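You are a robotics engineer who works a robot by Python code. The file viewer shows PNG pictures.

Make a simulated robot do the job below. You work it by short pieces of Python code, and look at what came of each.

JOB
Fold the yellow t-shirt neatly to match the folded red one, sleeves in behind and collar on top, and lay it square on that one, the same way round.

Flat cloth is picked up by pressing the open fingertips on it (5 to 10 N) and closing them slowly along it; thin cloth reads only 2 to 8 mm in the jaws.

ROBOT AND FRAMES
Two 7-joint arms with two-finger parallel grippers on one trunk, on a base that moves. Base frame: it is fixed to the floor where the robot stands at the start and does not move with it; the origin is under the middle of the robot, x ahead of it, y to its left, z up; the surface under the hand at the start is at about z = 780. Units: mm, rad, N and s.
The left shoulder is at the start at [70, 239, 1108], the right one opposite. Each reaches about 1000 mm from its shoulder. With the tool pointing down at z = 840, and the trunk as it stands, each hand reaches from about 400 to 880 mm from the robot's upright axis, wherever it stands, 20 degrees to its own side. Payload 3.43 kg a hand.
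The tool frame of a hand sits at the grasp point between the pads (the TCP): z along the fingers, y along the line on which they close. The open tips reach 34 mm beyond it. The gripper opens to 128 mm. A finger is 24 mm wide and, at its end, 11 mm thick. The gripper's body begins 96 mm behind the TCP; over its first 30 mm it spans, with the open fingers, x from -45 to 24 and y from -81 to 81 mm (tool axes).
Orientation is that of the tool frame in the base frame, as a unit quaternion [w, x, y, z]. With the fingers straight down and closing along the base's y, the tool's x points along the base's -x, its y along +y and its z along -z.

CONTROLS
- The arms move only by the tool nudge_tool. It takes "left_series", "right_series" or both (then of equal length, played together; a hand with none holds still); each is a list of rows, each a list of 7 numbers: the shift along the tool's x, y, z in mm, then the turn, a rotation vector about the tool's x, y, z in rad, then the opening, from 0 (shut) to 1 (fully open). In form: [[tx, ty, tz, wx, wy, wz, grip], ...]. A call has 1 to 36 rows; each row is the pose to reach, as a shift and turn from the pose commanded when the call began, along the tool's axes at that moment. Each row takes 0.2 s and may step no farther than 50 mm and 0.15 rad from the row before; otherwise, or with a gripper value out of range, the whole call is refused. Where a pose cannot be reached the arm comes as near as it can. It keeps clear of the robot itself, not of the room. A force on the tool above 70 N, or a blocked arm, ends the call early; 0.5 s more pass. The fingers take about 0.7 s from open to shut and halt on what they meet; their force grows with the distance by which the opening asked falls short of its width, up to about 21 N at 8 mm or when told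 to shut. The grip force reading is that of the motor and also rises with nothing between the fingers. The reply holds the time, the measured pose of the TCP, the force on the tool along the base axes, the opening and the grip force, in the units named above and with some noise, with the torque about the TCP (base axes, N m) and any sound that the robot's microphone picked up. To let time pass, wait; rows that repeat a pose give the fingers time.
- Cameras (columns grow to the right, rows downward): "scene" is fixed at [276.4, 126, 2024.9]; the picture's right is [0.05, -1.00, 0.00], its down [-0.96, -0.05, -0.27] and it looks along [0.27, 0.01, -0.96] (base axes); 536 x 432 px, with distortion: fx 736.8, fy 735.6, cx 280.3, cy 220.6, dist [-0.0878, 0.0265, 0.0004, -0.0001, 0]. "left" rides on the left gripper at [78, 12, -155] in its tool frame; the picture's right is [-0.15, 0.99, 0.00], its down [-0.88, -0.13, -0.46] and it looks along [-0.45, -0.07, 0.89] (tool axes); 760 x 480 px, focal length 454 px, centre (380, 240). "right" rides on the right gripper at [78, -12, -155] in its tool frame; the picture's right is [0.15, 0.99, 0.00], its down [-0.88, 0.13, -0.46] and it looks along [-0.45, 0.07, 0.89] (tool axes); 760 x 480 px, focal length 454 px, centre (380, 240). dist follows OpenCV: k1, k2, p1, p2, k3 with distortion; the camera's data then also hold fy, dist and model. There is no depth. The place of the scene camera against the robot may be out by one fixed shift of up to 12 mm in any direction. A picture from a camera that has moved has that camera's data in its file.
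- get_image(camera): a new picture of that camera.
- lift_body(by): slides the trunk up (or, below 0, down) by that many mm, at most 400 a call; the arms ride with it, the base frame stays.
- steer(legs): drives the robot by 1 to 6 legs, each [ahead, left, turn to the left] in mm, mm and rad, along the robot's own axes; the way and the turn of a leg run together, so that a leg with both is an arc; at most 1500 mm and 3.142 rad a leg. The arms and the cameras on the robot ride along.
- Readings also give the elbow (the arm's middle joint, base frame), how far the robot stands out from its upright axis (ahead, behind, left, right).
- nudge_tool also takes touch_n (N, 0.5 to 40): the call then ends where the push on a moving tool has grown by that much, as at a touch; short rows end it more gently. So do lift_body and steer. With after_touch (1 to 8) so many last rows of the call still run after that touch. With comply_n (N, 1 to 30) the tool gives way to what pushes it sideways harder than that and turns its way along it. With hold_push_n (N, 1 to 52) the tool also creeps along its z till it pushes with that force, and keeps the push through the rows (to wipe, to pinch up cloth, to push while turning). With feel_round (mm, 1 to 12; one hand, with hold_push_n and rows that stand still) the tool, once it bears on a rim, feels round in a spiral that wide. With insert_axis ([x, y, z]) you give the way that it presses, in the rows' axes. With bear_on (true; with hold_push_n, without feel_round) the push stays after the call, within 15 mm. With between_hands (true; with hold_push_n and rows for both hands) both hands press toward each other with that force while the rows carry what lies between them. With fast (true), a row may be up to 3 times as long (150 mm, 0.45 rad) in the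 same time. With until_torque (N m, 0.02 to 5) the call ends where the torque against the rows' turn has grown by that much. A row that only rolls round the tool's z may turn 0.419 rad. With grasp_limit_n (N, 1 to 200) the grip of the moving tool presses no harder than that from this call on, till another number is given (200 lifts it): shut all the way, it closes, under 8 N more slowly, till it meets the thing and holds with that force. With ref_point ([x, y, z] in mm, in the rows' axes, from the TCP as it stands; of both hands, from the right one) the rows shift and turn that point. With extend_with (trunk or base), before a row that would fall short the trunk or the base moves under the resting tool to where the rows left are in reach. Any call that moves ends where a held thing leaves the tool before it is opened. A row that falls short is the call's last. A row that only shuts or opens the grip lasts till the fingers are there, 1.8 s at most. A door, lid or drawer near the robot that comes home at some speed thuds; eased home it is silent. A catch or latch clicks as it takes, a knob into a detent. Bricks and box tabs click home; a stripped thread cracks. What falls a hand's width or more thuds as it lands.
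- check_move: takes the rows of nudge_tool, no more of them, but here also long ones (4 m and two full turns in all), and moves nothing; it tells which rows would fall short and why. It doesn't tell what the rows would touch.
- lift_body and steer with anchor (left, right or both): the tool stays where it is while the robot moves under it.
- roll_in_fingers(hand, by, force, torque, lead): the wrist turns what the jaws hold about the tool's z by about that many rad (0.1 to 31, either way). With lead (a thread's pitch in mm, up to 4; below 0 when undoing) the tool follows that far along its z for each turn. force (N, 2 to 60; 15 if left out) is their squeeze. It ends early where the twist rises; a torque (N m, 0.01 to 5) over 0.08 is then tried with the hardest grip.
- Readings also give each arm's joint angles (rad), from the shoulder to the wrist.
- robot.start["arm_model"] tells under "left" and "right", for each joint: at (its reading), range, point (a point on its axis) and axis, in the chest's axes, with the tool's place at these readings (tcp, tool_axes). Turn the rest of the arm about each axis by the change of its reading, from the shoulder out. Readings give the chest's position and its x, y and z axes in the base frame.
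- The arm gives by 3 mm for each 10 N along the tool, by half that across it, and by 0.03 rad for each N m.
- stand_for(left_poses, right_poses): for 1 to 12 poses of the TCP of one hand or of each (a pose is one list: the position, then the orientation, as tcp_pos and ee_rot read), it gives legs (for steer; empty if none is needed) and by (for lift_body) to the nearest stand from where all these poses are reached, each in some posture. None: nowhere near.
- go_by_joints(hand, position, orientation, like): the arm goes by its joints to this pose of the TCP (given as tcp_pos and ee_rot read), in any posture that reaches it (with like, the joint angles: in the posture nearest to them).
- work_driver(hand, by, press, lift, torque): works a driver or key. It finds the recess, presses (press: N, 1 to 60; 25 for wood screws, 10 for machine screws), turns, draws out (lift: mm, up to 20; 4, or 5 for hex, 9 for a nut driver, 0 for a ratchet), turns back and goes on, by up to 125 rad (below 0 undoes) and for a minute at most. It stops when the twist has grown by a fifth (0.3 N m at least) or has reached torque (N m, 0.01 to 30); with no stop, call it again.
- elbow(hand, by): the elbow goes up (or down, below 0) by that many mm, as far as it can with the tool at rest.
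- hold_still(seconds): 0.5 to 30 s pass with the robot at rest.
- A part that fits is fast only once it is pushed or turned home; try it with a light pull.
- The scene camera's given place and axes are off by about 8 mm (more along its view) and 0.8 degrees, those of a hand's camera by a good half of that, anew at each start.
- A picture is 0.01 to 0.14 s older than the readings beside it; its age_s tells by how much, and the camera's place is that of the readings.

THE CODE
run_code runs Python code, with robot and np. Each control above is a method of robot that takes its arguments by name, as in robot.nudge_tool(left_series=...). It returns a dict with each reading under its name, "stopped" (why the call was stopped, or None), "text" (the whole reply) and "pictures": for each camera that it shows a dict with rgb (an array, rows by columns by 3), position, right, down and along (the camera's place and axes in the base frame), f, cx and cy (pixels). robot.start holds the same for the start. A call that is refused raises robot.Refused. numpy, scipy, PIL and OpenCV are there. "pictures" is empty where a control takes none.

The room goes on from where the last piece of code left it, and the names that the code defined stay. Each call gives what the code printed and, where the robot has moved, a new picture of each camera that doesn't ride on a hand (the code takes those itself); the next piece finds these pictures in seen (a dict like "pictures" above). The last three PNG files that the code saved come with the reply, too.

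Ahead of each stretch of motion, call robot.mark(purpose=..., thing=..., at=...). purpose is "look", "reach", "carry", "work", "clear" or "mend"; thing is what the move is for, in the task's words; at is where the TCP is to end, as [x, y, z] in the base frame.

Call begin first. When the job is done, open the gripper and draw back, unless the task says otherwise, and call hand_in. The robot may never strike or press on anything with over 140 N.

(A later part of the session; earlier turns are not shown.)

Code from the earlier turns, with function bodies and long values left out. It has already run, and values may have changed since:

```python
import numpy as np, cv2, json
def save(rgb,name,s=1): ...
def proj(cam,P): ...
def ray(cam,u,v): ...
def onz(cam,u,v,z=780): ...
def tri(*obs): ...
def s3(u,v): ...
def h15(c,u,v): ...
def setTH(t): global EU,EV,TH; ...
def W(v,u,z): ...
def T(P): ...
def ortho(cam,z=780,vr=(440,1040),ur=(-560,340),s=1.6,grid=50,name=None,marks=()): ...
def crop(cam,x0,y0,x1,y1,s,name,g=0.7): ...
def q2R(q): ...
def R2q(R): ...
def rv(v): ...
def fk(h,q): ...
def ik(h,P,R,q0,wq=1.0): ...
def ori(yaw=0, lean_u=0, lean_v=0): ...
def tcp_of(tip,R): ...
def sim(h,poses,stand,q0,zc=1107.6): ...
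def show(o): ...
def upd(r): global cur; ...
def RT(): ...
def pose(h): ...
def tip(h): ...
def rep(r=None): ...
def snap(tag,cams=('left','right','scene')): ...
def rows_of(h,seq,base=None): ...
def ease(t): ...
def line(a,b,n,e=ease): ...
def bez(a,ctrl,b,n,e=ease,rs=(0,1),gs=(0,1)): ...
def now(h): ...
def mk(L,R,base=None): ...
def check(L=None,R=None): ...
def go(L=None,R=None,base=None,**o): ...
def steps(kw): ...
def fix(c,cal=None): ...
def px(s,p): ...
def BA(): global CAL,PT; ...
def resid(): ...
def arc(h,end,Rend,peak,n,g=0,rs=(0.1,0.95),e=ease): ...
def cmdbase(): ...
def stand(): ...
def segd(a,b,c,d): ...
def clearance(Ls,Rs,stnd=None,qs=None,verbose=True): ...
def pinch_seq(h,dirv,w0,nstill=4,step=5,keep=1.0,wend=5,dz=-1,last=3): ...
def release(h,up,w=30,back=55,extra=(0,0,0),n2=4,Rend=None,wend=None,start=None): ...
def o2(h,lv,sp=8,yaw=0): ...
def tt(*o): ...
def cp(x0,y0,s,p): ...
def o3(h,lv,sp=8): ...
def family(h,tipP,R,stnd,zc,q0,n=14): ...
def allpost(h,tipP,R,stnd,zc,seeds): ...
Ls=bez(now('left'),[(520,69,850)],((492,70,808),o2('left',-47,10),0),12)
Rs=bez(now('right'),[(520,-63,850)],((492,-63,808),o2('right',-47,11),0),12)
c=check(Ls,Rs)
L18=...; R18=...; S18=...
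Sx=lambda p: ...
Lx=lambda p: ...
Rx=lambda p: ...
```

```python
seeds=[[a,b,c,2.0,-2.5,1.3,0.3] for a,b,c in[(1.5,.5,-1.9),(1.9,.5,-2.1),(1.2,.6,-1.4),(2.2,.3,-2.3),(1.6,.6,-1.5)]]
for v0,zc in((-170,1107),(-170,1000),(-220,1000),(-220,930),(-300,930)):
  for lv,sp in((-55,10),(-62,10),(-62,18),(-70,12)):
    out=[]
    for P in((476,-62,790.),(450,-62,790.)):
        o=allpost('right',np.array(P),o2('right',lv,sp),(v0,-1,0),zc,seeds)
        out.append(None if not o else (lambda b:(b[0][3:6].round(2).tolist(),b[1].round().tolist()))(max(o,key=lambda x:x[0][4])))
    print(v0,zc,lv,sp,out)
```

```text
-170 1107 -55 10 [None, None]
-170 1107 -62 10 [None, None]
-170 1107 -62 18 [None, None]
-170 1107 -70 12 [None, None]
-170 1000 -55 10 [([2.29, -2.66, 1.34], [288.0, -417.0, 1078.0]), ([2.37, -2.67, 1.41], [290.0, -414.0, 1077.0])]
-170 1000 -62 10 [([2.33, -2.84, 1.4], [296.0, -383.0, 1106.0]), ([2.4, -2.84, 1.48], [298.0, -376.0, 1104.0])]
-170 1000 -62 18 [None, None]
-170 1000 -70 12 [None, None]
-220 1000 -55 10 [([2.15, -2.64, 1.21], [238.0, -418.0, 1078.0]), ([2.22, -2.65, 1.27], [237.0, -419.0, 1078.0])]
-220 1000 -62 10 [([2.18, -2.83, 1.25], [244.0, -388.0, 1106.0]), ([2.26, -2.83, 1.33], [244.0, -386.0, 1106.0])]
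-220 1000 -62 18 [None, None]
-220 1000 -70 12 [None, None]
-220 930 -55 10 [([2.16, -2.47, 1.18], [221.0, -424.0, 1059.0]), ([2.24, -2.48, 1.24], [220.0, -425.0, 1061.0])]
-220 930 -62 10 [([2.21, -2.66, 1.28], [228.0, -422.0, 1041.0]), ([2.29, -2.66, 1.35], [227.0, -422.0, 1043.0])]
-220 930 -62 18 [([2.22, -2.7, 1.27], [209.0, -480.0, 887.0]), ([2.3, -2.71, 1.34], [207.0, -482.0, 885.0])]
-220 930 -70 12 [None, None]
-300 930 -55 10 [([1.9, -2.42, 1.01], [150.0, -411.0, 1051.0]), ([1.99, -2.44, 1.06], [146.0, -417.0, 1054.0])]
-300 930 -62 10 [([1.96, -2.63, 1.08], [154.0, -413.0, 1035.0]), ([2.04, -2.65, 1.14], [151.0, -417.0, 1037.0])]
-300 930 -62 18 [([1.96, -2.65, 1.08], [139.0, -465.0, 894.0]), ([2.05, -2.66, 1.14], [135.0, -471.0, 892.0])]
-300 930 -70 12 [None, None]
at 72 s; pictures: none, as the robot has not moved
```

```python
a=(tip('left')+np.array([-1,-3,0]),pose('left')[1],0); b=(tip('right')+np.array([-1,-4,0]),pose('right')[1],0)
Ls=[a]+release('left',(1,0,1),w=64,back=34,n2=3,extra=(0,0,12),start=a,wend=100); Rs=[b]+release('right',(1,0,1),w=64,back=34,n2=3,extra=(0,0,12),start=b,wend=100)
c=check(Ls,Rs); print([s[0].round().tolist() for s in Rs])
if 'every row' in c['text']:
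    robot.mark(purpose='clear',thing='collar end of the yellow t-shirt',at=W(350,70,890).tolist())
    r=go(Ls,Rs)
    L19,R19,S19=snap('19')
    crop(L19,0,0,760,480,1.5,'l.png',.7);crop(R19,0,0,760,480,1.5,'r.png',.7)
    ortho(fix(S19),z=800,name='o_s.png',ur=(-260,200),vr=(380,740),s=3,grid=20)
```

```text
left_series 8 max step 18.2 0.0
right_series 8 max step 18.1 0.0
CHECK: every row is in reach
[[491.0, -67.0, 808.0], [493.0, -67.0, 811.0], [502.0, -67.0, 821.0], [510.0, -68.0, 832.0], [506.0, -69.0, 835.0], [500.0, -70.0, 844.0], [492.0, -73.0, 855.0], [482.0, -75.0, 870.0]]
stopped: None t 79.3
left tip [481.6  74.3 869.9] z [ 0.72 -0.17 -0.67] y [0.68 0.   0.73] F [-0.6  0.2  0.4] w 100.0 g 0.1 q [ 1.75  0.55 -1.99  2.47  0.58 -1.44  0.47]
right tip [481.1 -75.4 869.8] z [ 0.72  0.19 -0.67] y [ 0.68 -0.    0.73] F [-1.8 -1.  -1.1] w 100.3 g 0.1 q [ 1.76  0.53 -1.99  2.46 -2.57  1.42  0.48]
base [-78.1, -36.7, 0.425] chest [-73.5, -39.0, 1107.0]
["left joints allow a turn about the tool's z of: [4.014, -3.665]", "right joints allow a turn about the tool's z of: [3.665, -4.014]"]
at 80 s; pictures: scene, l.png, r.png, o_s.png
```

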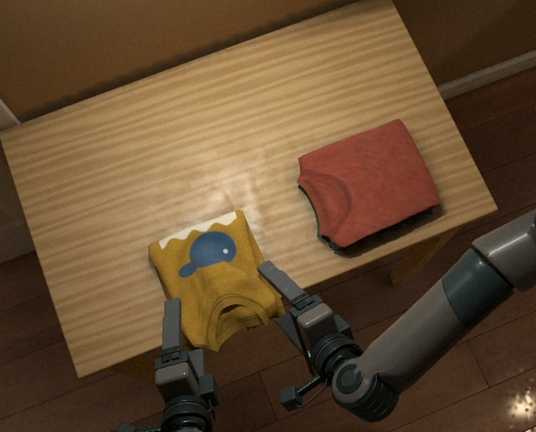

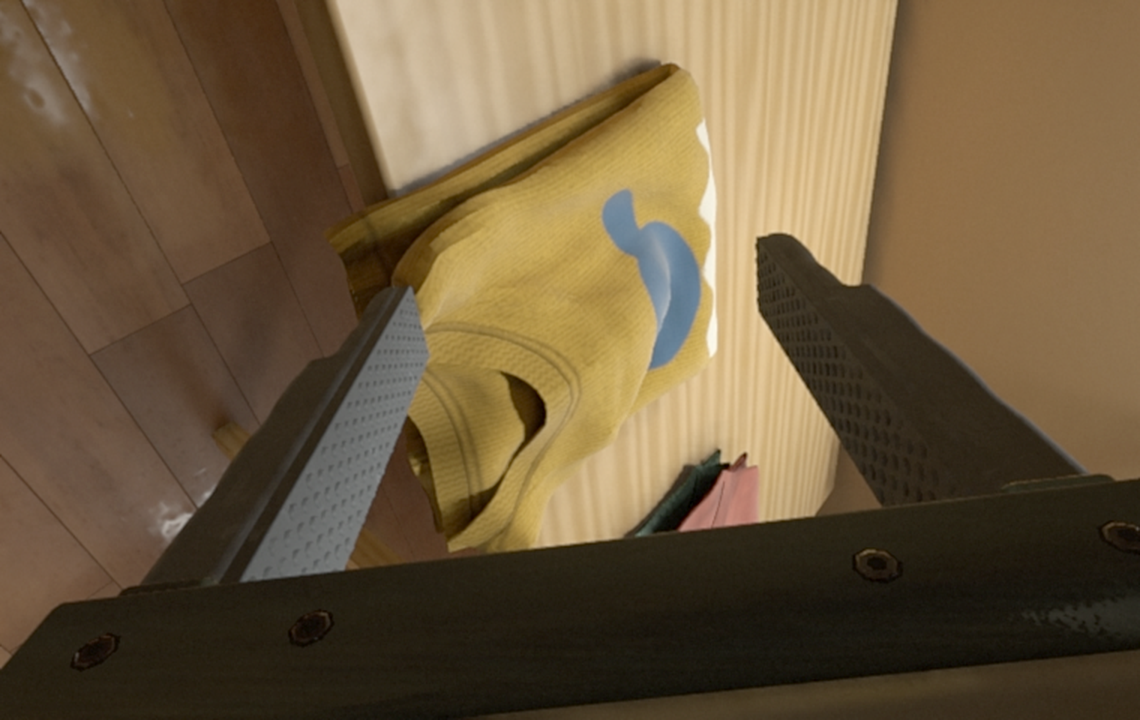

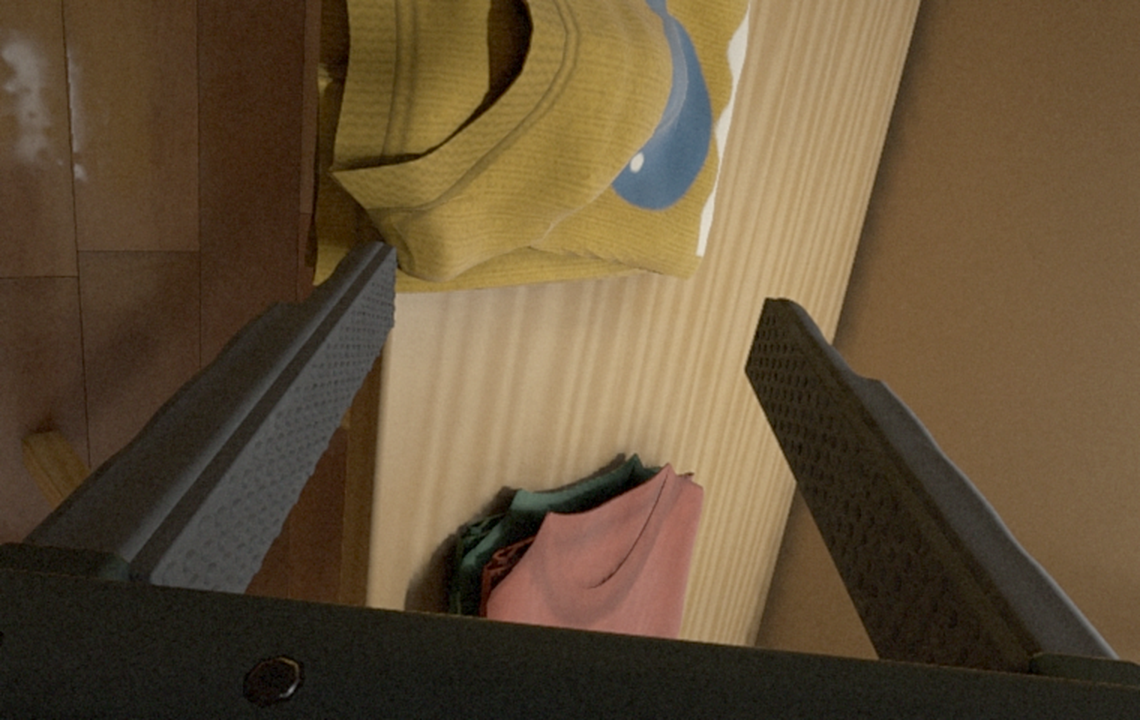

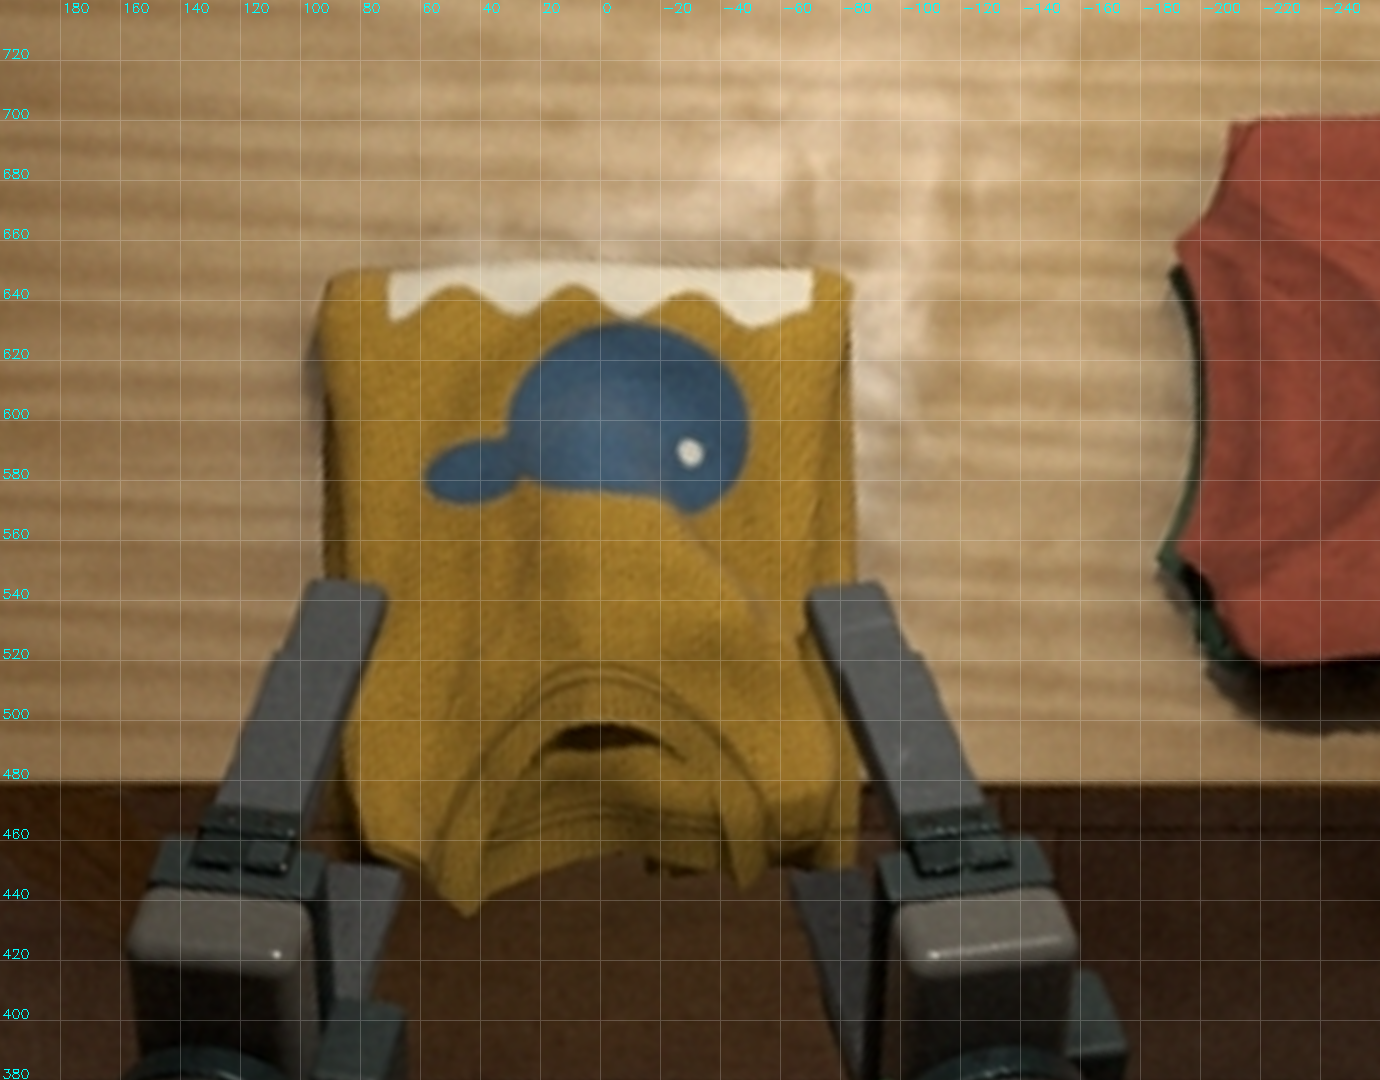

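```python
def So(cam,z,vr,ur,s,p):
    P=W(vr[1]-p[1]/s,ur[1]-p[0]/s,z); return (cam,*proj(fix(cam),P))
so=lambda p:So(S19,800,(380,740),(-260,200),3,p)
Lx=lambda p:(L19,*px(1.5,p)); Rx=lambda p:(R19,*px(1.5,p))
print('collar tip R',tt(so((745,887)),Rx((332,173)),Lx((450,550))))
print('front neck',tt(so((600,724)),Lx((545,415)),Rx((528,20))))
print('hem L low',T(onz(fix(L19),*px(1.5,(325,236)),z=778)).round())
print('hem R',tt(so((855,866)),Rx((314,285))))
print('eye',tt(so((690,452)),Rx((637,162))))
print('shoulder L',tt(so((365,853)),Lx((393,280))))
crop(L19,190,110,420,400,4,'c1.png',.55);crop(R19,180,0,420,230,5,'c2.png',.55)
```

```text
collar tip R (array([441., -49., 807.]), [2.8, 0.9, 2.0])
front neck (array([492.,   0., 827.]), [2.8, 2.1, 2.2])
hem L low [452.  88. 778.]
hem R (array([454., -88., 775.]), [1.0, 1.0])
eye (array([589., -31., 802.]), [1.1, 1.1])
shoulder L (array([454.,  78., 810.]), [0.1, 0.1])
at 80 s; pictures: c1.png, c2.png
```

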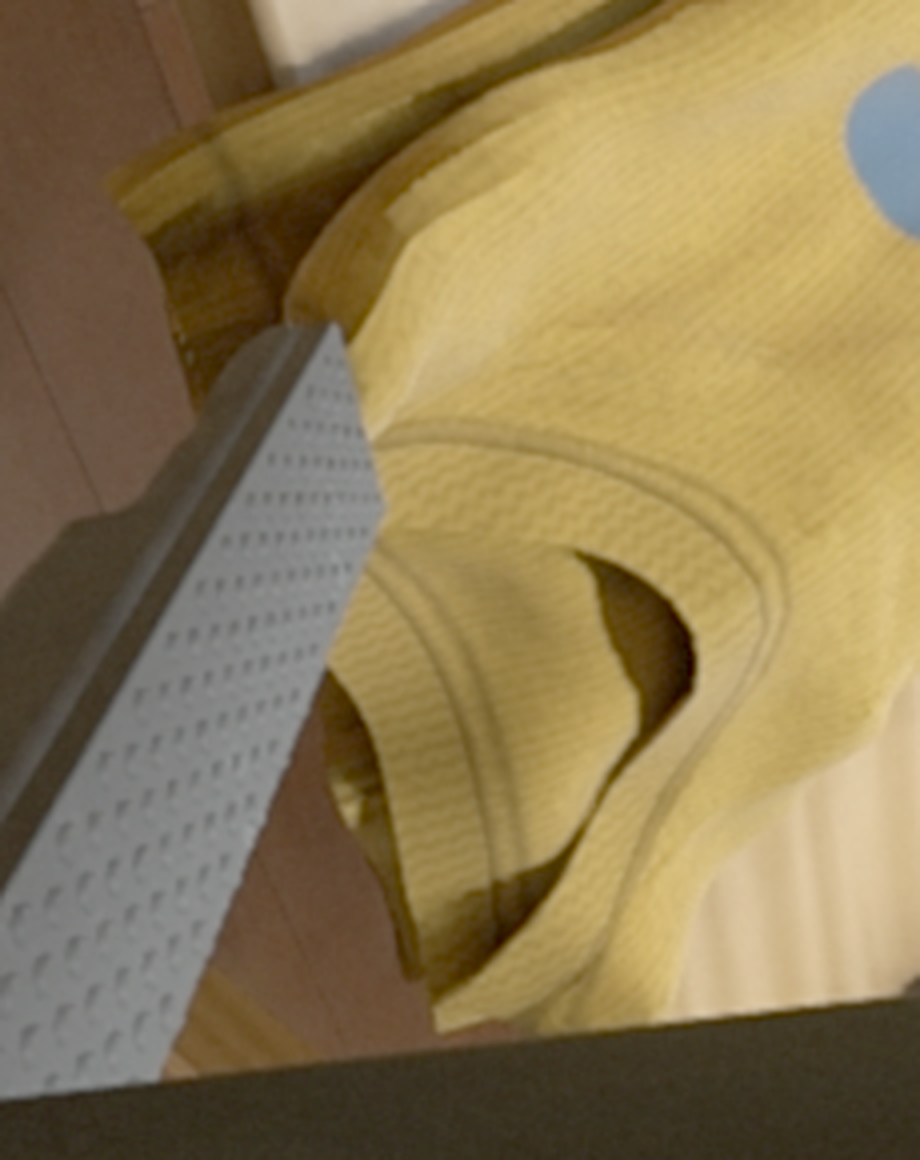

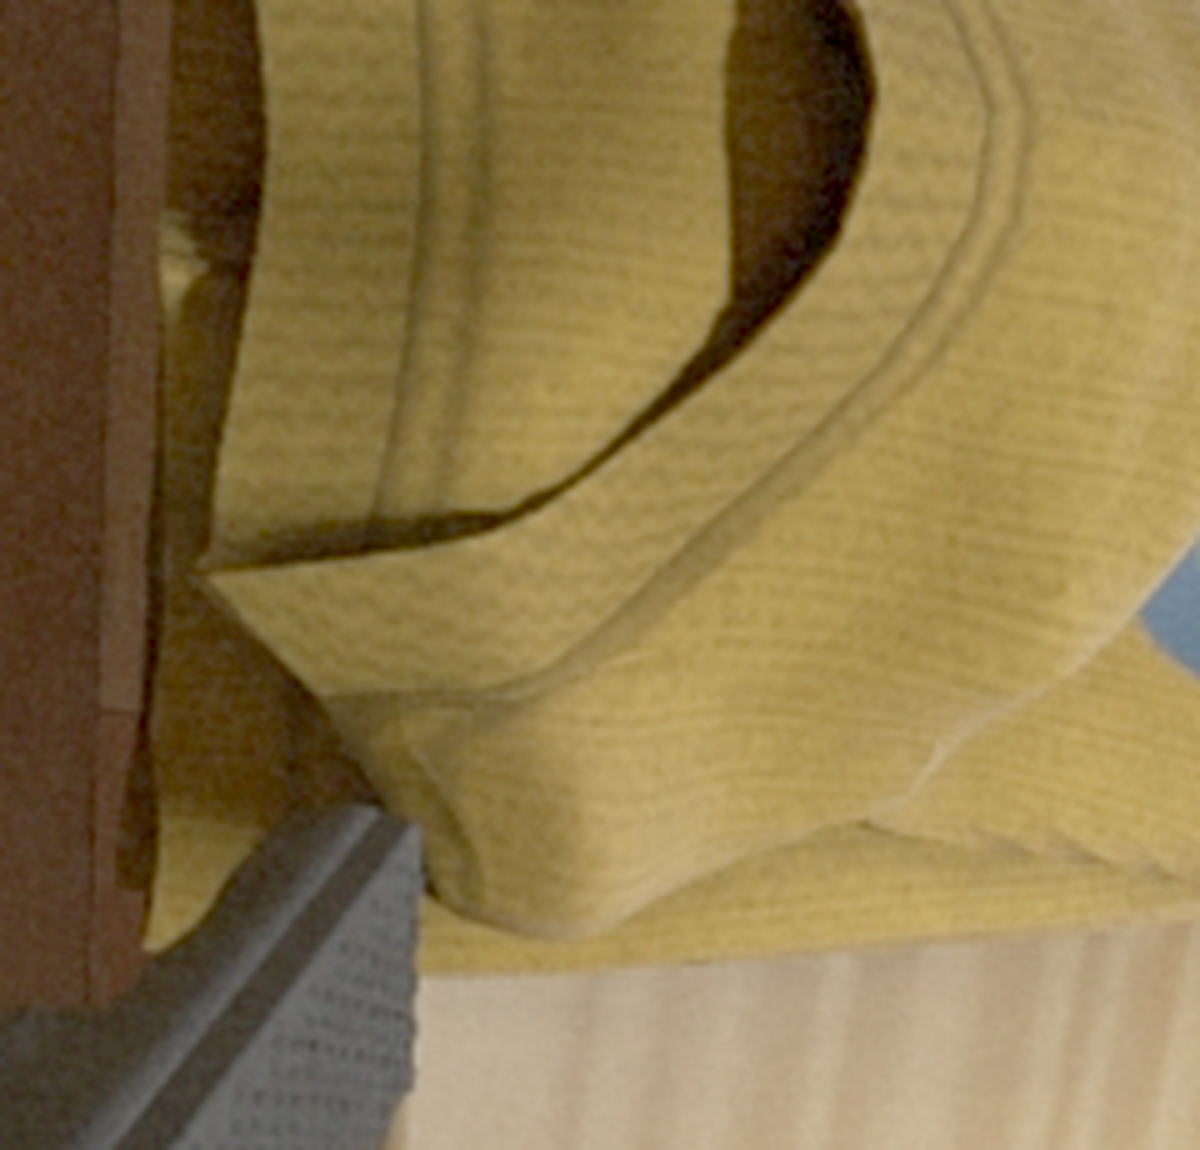

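```python
robot.mark(purpose='reach',thing='open end of the folded yellow t-shirt, all layers',at=W(447,68,808).tolist())
r=upd(robot.steer(legs=[[-95,0,0]])); rep(r)
L20,R20,S20=snap('20')
r=upd(robot.lift_body(by=-95)); rep(r)
L21,R21,S21=snap('21')
crop(L21,0,0,760,480,1.8,'l.png',.6);crop(R21,0,0,760,480,1.8,'r.png',.6)
ortho(fix(S21),z=800,name='o_s.png',ur=(-260,200),vr=(380,740),s=3,grid=20)
```

```text
stopped: None t 81.3
left tip [387.1  74.4 869.5] z [ 0.72 -0.18 -0.67] y [ 0.68 -0.    0.73] F [-0.4  0.2  0.6] w 100.0 g 0.0 q [ 1.75  0.55 -1.99  2.47  0.58 -1.44  0.47]
right tip [386.9 -74.6 869.2] z [ 0.72  0.19 -0.67] y [ 0.68 -0.    0.73] F [-1.6 -0.9 -1.3] w 100.3 g 0.0 q [ 1.76  0.52 -2.    2.46 -2.58  1.42  0.49]
base [-164.2, -81.5, 0.428] chest [-159.6, -78.3, 1107.0]
stopped: None t 83.1
left tip [386.   74.3 775.2] z [ 0.72 -0.17 -0.67] y [0.68 0.   0.73] F [-0.2  0.3  0.5] w 100.0 g 0.0 q [ 1.76  0.55 -1.99  2.47  0.58 -1.44  0.47]
right tip [386.  -74.1 775.3] z [ 0.72  0.19 -0.67] y [ 0.68 -0.    0.73] F [-1.9 -0.7 -0.7] w 100.3 g 0.1 q [ 1.76  0.52 -1.99  2.46 -2.57  1.42  0.49]
base [-164.1, -81.5, 0.428] chest [-160.4, -78.6, 1011.5]
at 83 s; pictures: scene, l.png, r.png, o_s.png
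```

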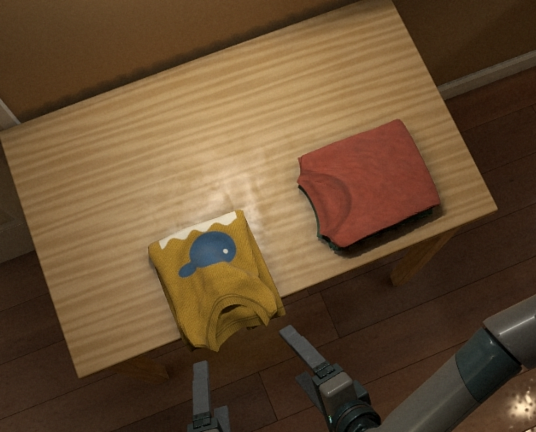

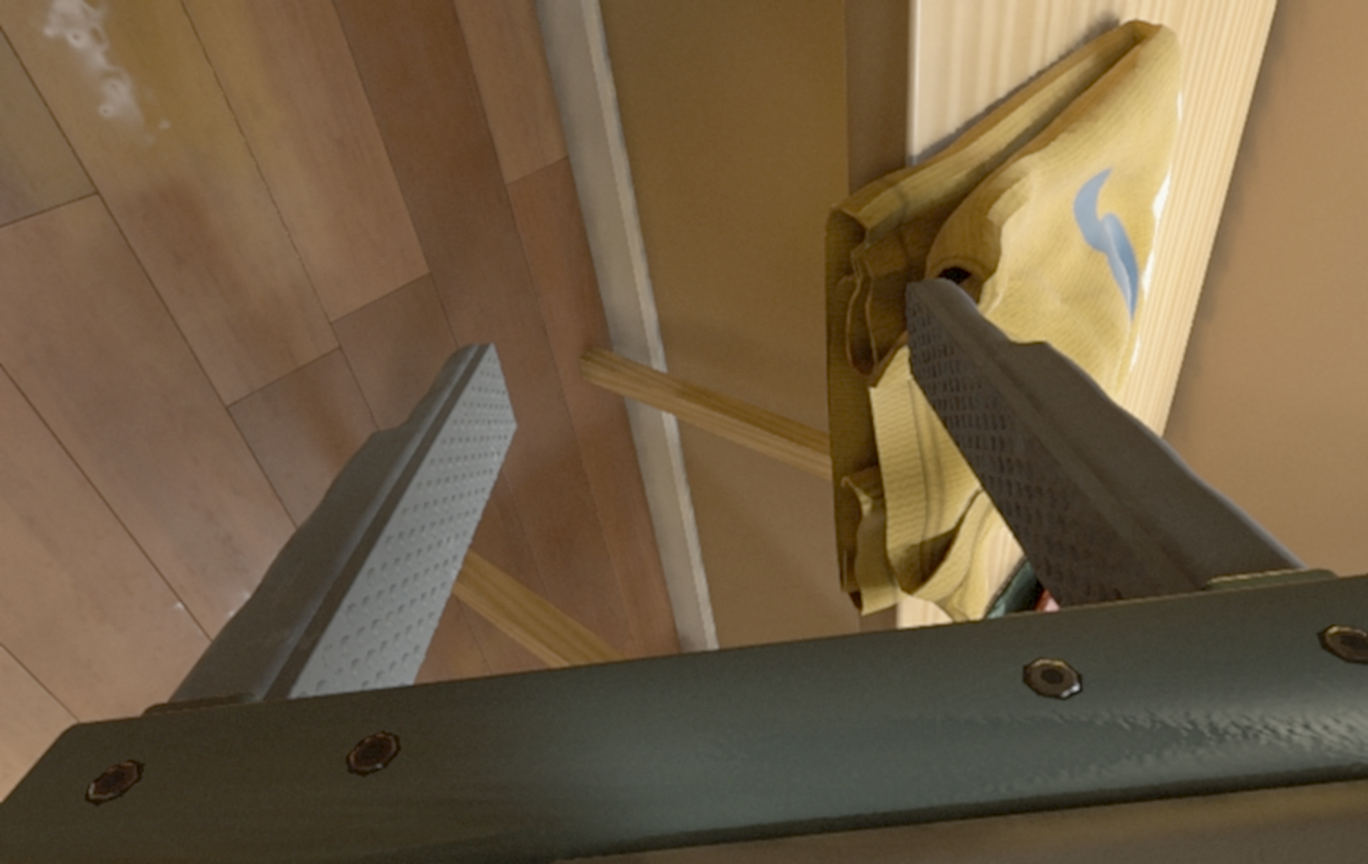

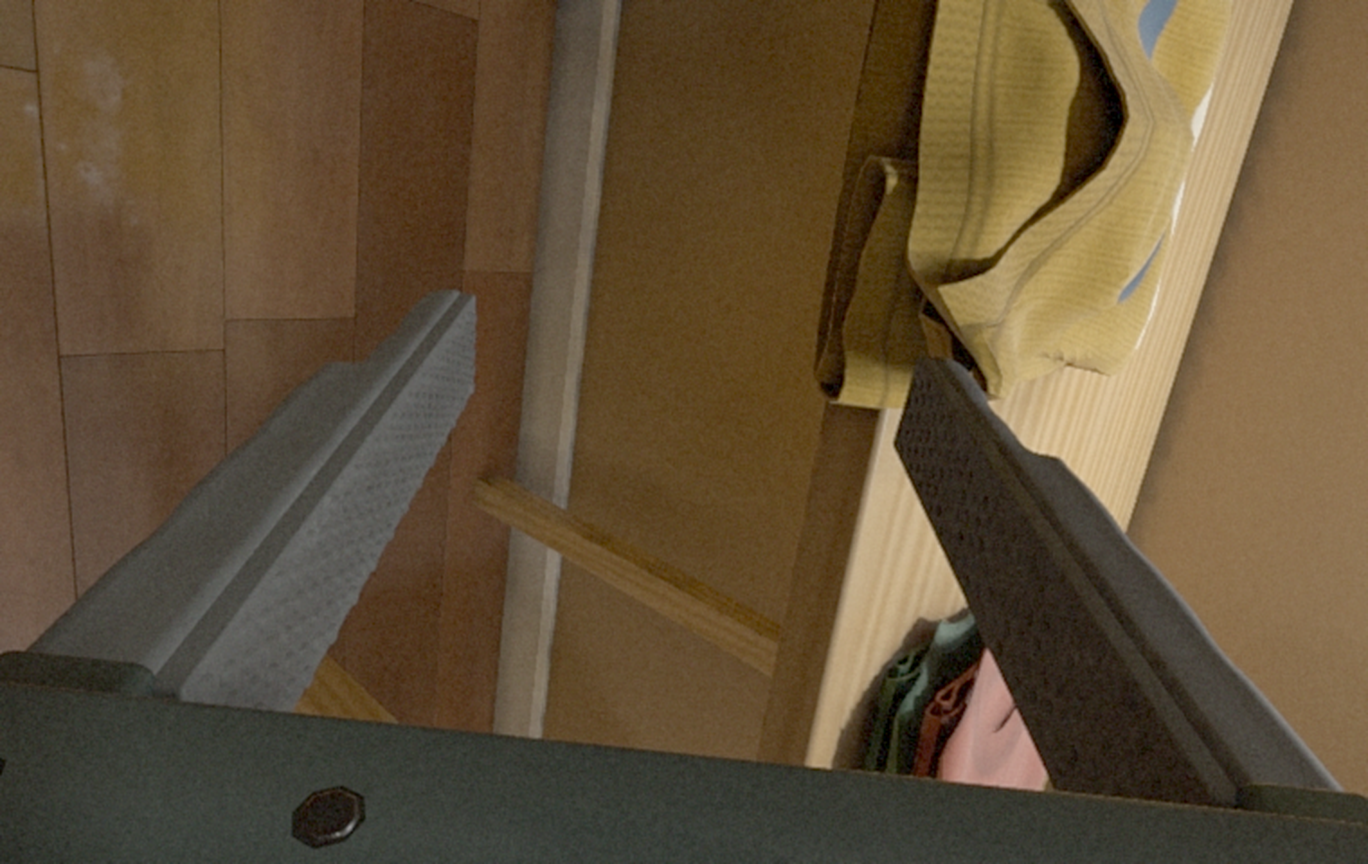

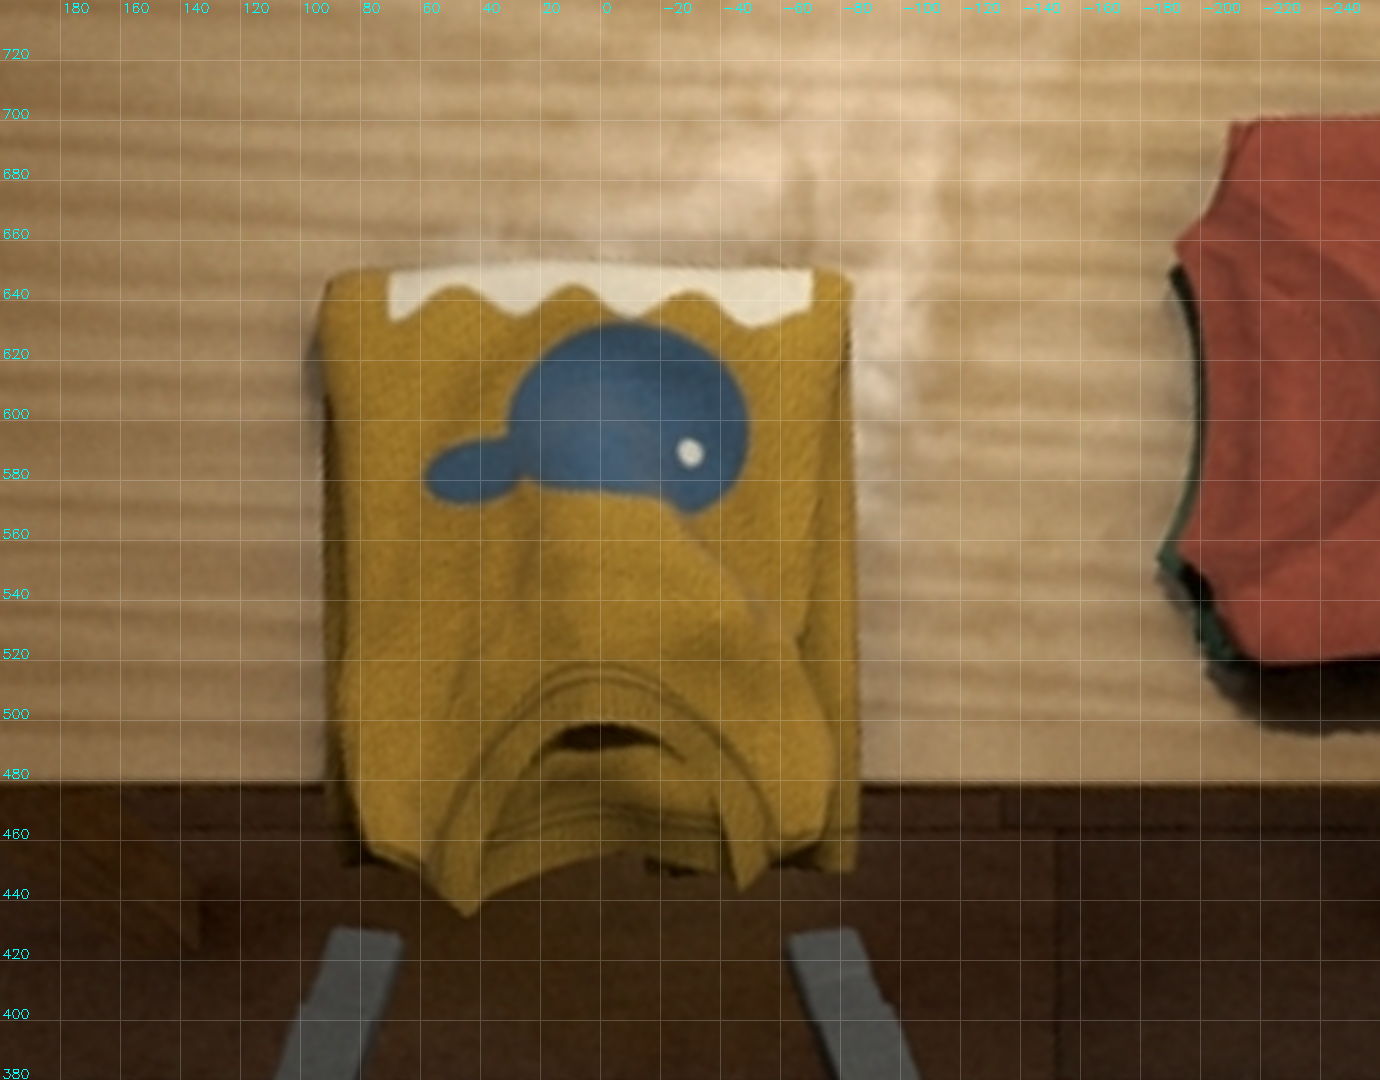

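```python
def onv(cam,p,v):
    o,d=ray(fix(cam),*p); o=T(o); d=T(d); return (o+d*(v-o[0])/d[0]).round()
for nm,c,p in(('L corner',L21,(829,213)),('L bottom mid',L21,(828,380)),('L bottom far',L21,(842,590)),('R corner',R21,(816,376)),('R bottom',R21,(850,160)),('R bottom mid',R21,(872,10)),('L shoulder',L21,(928,270)),('L table top edge',L21,(912,80)),('L table low edge',L21,(848,100)),('R table top edge',R21,(845,590)),('R table low',R21,(790,590))):
    print(nm,[onv(c,px(1.8,p),v).tolist() for v in(450,460,482)])
print('table edge',T(onz(fix(L21),*px(1.8,(912,80)),z=779)).round(1),T(onz(fix(R21),*px(1.8,(845,590)),z=779)).round(1),T(onz(fix(L19),*px(1.5,(355,100)),z=779)).round(1),T(onz(fix(R19),*px(1.5,(376,480)),z=779)).round(1))
crop(L20,330,0,760,400,3,'c1.png',.6);crop(R20,300,0,680,300,3.5,'c2.png',.6)
```

```text
L corner [[450.0, 86.0, 770.0], [460.0, 80.0, 763.0], [482.0, 69.0, 748.0]]
L bottom mid [[450.0, 27.0, 767.0], [460.0, 18.0, 760.0], [482.0, -0.0, 744.0]]
L bottom far [[450.0, -76.0, 769.0], [460.0, -89.0, 762.0], [482.0, -120.0, 747.0]]
R corner [[450.0, -81.0, 770.0], [460.0, -83.0, 764.0], [482.0, -88.0, 751.0]]
R bottom [[450.0, -19.0, 767.0], [460.0, -19.0, 761.0], [482.0, -17.0, 748.0]]
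R bottom mid [[450.0, 19.0, 765.0], [460.0, 22.0, 759.0], [482.0, 27.0, 746.0]]
L shoulder [[450.0, 74.0, 802.0], [460.0, 69.0, 796.0], [482.0, 56.0, 785.0]]
L table top edge [[450.0, 124.0, 795.0], [460.0, 120.0, 790.0], [482.0, 114.0, 778.0]]
L table low edge [[450.0, 118.0, 777.0], [460.0, 114.0, 771.0], [482.0, 107.0, 756.0]]
R table top edge [[450.0, -142.0, 793.0], [460.0, -147.0, 789.0], [482.0, -158.0, 778.0]]
R table low [[450.0, -150.0, 775.0], [460.0, -156.0, 769.0], [482.0, -168.0, 757.0]]
table edge [479.7 114.2 779. ] [ 480.6 -157.5  779. ] [478.7 125.3 779. ] [ 481.  -168.2  779. ]
at 83 s; pictures: c1.png, c2.png
```

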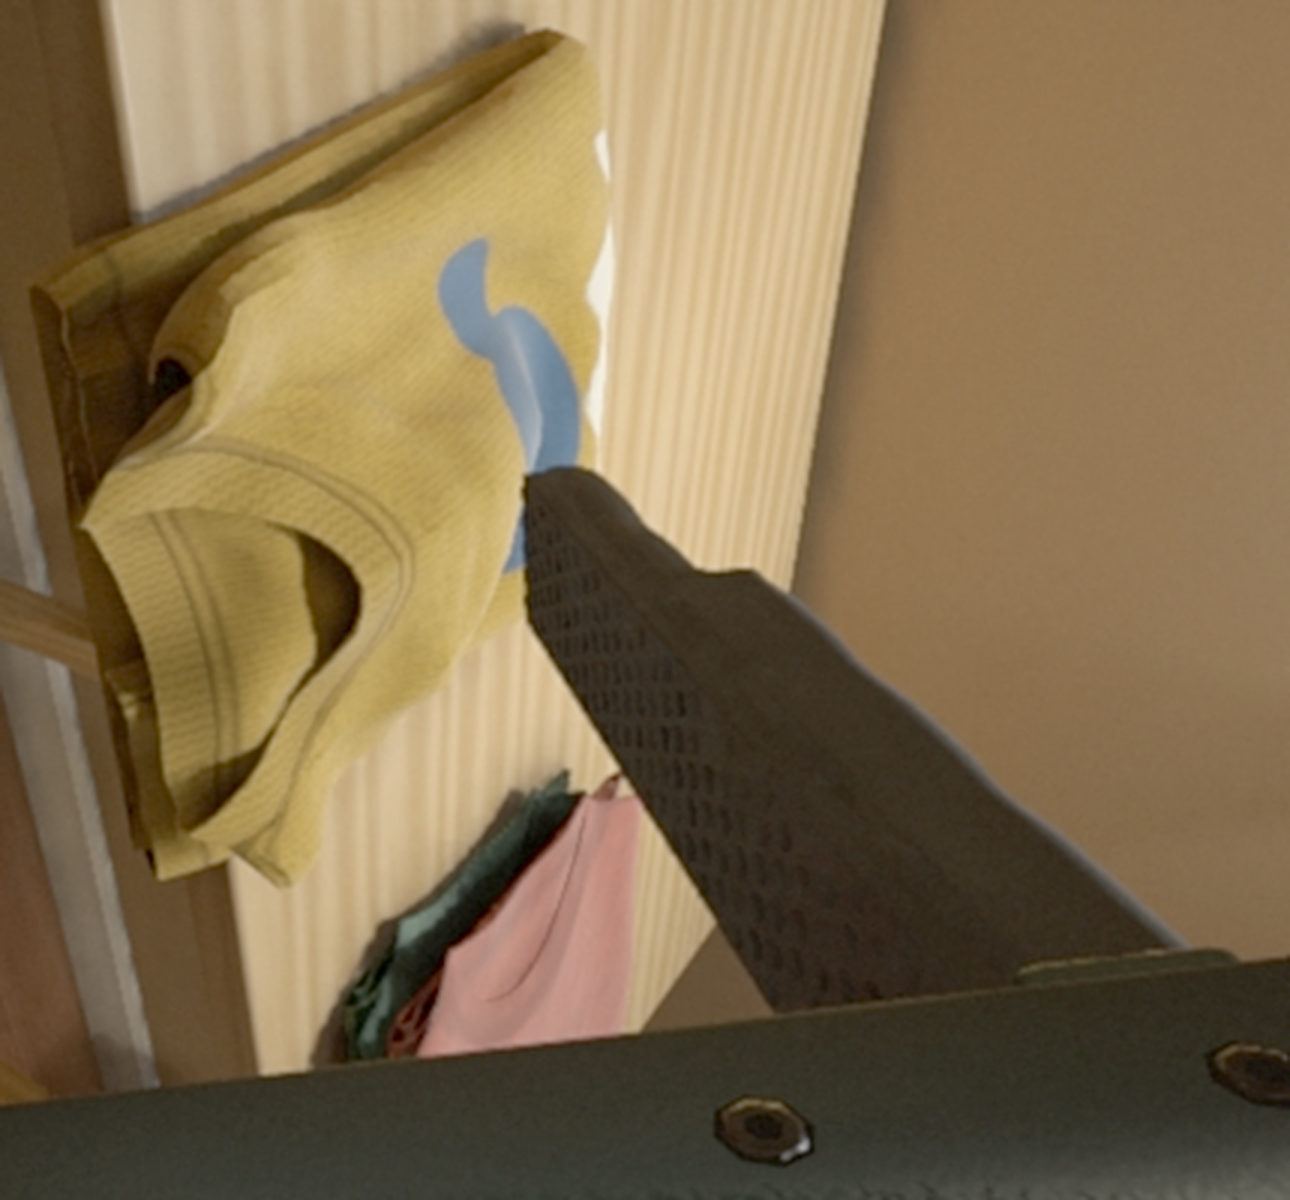

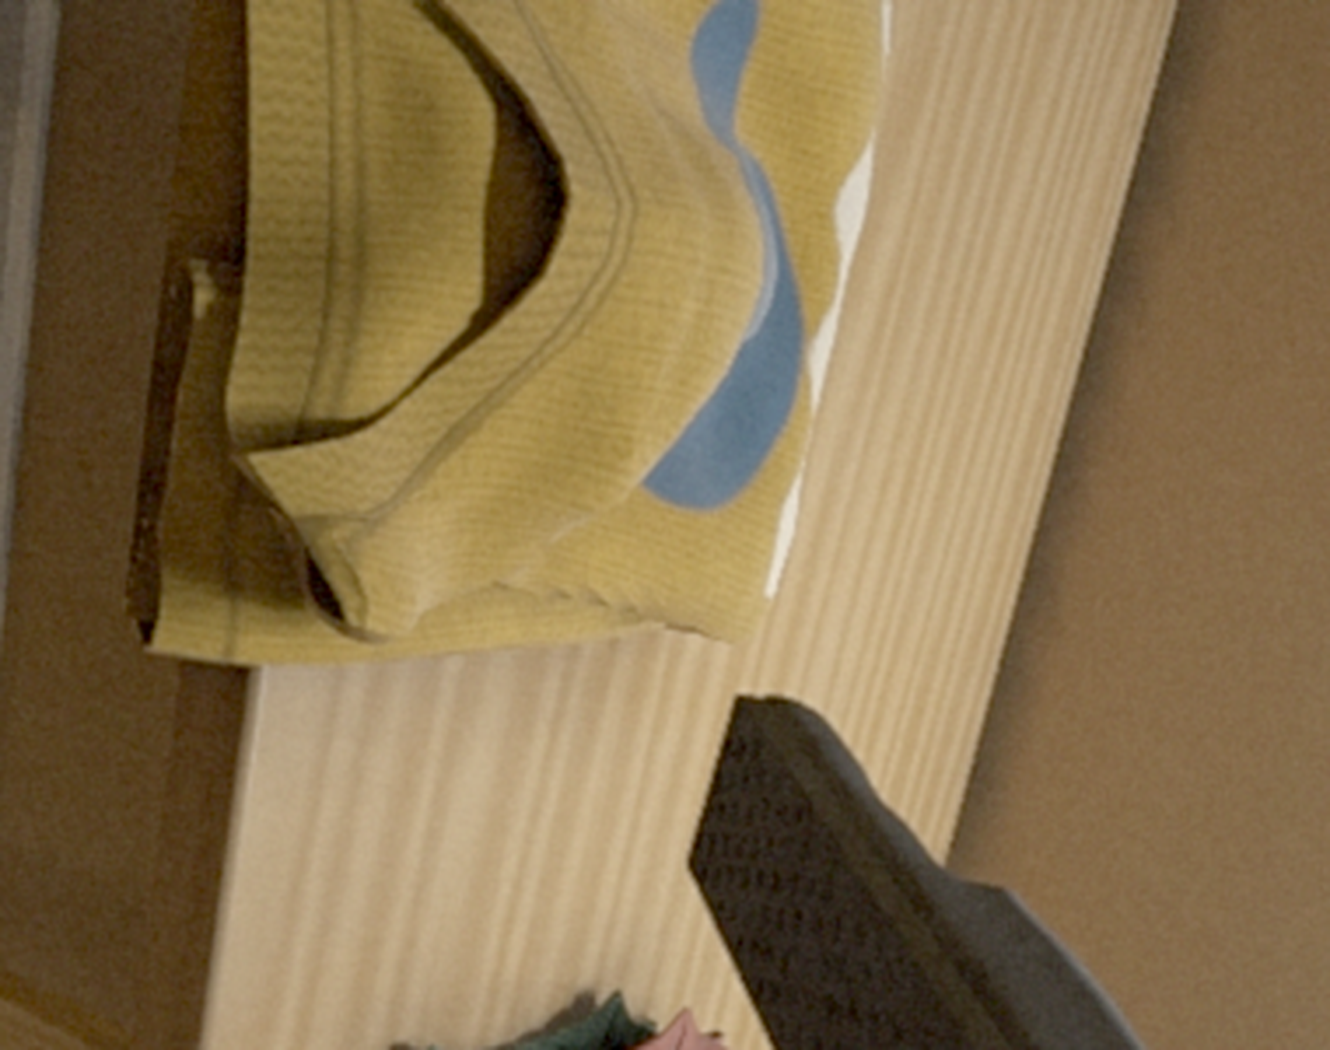

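```python
UL,UR=66,-60
RL_,RR_=o2('left',-56,10),o2('right',-56,10)
def lowtip(R,u,v,z,w): 
    y=R[:,1]*np.sign(R[2,1]); return np.array([v,u,z])+y*w/2
eL=(lowtip(RL_,UL,467,741,118),RL_,118/128); eR=(lowtip(RR_,UR,467,741,118),RR_,118/128)
Ls=bez(now('left'),[(400,UL,792),(440,UL,790)],eL,9,rs=(0,.4),gs=(0,.15)); Rs=bez(now('right'),[(400,UR,792),(440,UR,790)],eR,9,rs=(0,.4),gs=(0,.15))
for s in Rs: 
    y=s[1][:,1]; print((s[0]-y*s[2]*64).round(),(s[0]+y*s[2]*64).round())
def closeseq(R,u):
    path=[(468,750,110),(470,761,98),(472,771,84),(473,779,70),(475,785,56),(476,787,44),(476,787,32),(476,787,20),(476,787,9),(476,787,9),(476,787,9)]
    ws=[118]+[p[2] for p in path[:-1]]; ws[-2]=0; ws[-1]=0
    return [(lowtip(R,u,v,z,w),R,wc/128) for (v,z,w),wc in zip(path,ws)]
cL,cR=closeseq(RL_,UL),closeseq(RR_,UR)
clearance(Ls+cL,Rs+cR); c=check(Ls+cL,Rs+cR)
```

```text
[355. -70. 739.] [427. -70. 820.]
[364. -66. 739.] [438. -66. 830.]
[380. -63. 740.] [450. -63. 835.]
[399. -61. 740.] [465. -61. 838.]
[416. -60. 741.] [482. -60. 839.]
[432. -60. 741.] [498. -60. 839.]
[447. -60. 741.] [513. -60. 839.]
[459. -60. 741.] [525. -60. 839.]
[467. -60. 741.] [533. -60. 839.]
gap [68, 60, 54, 51, 49, 49, 49, 48, 48, 48, 48, 48, 48, 48, 48, 48, 48, 48, 48, 48] ikerr 0.0 0.0
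left_series 20 max step 17.0 0.049
right_series 20 max step 17.2 0.048
CHECK: every row is in reach
at 83 s; pictures: scene
```

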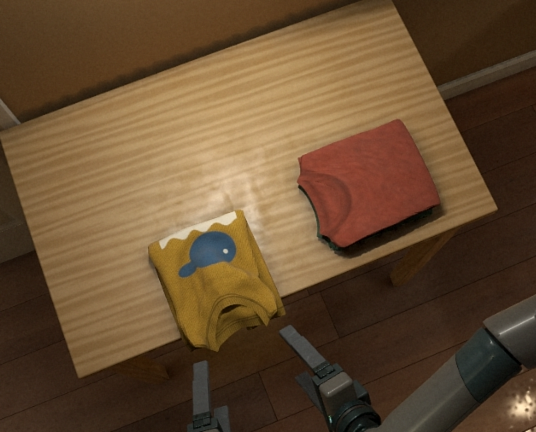

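```python
r=go(Ls,Rs)
L22,R22,S22=snap('22')
crop(L22,0,0,760,480,1.8,'l.png',.6);crop(R22,0,0,760,480,1.8,'r.png',.6)
ortho(fix(S22),z=800,name='o_s.png',ur=(-260,200),vr=(380,740),s=3,grid=20)
```

```text
stopped: None t 85.7
left tip [501.   66.2 789.2] z [ 0.82 -0.17 -0.55] y [ 0.56 -0.    0.83] F [-0.1 -0.   1. ] w 117.8 g 0.0 q [ 1.75  0.54 -2.01  2.2   0.44 -1.27  0.36]
right tip [500.6 -60.4 789.1] z [ 0.81  0.18 -0.55] y [0.56 0.   0.83] F [-1.8 -1.  -0.9] w 118.5 g 0.1 q [ 1.75  0.49 -2.01  2.18 -2.7   1.27  0.38]
base [-164.1, -81.5, 0.428] chest [-159.9, -78.4, 1011.5]
["left joints allow a turn about the tool's z of: [3.84, -4.363]", "right joints allow a turn about the tool's z of: [3.491, -4.014]"]
at 86 s; pictures: scene, l.png, r.png, o_s.png
```

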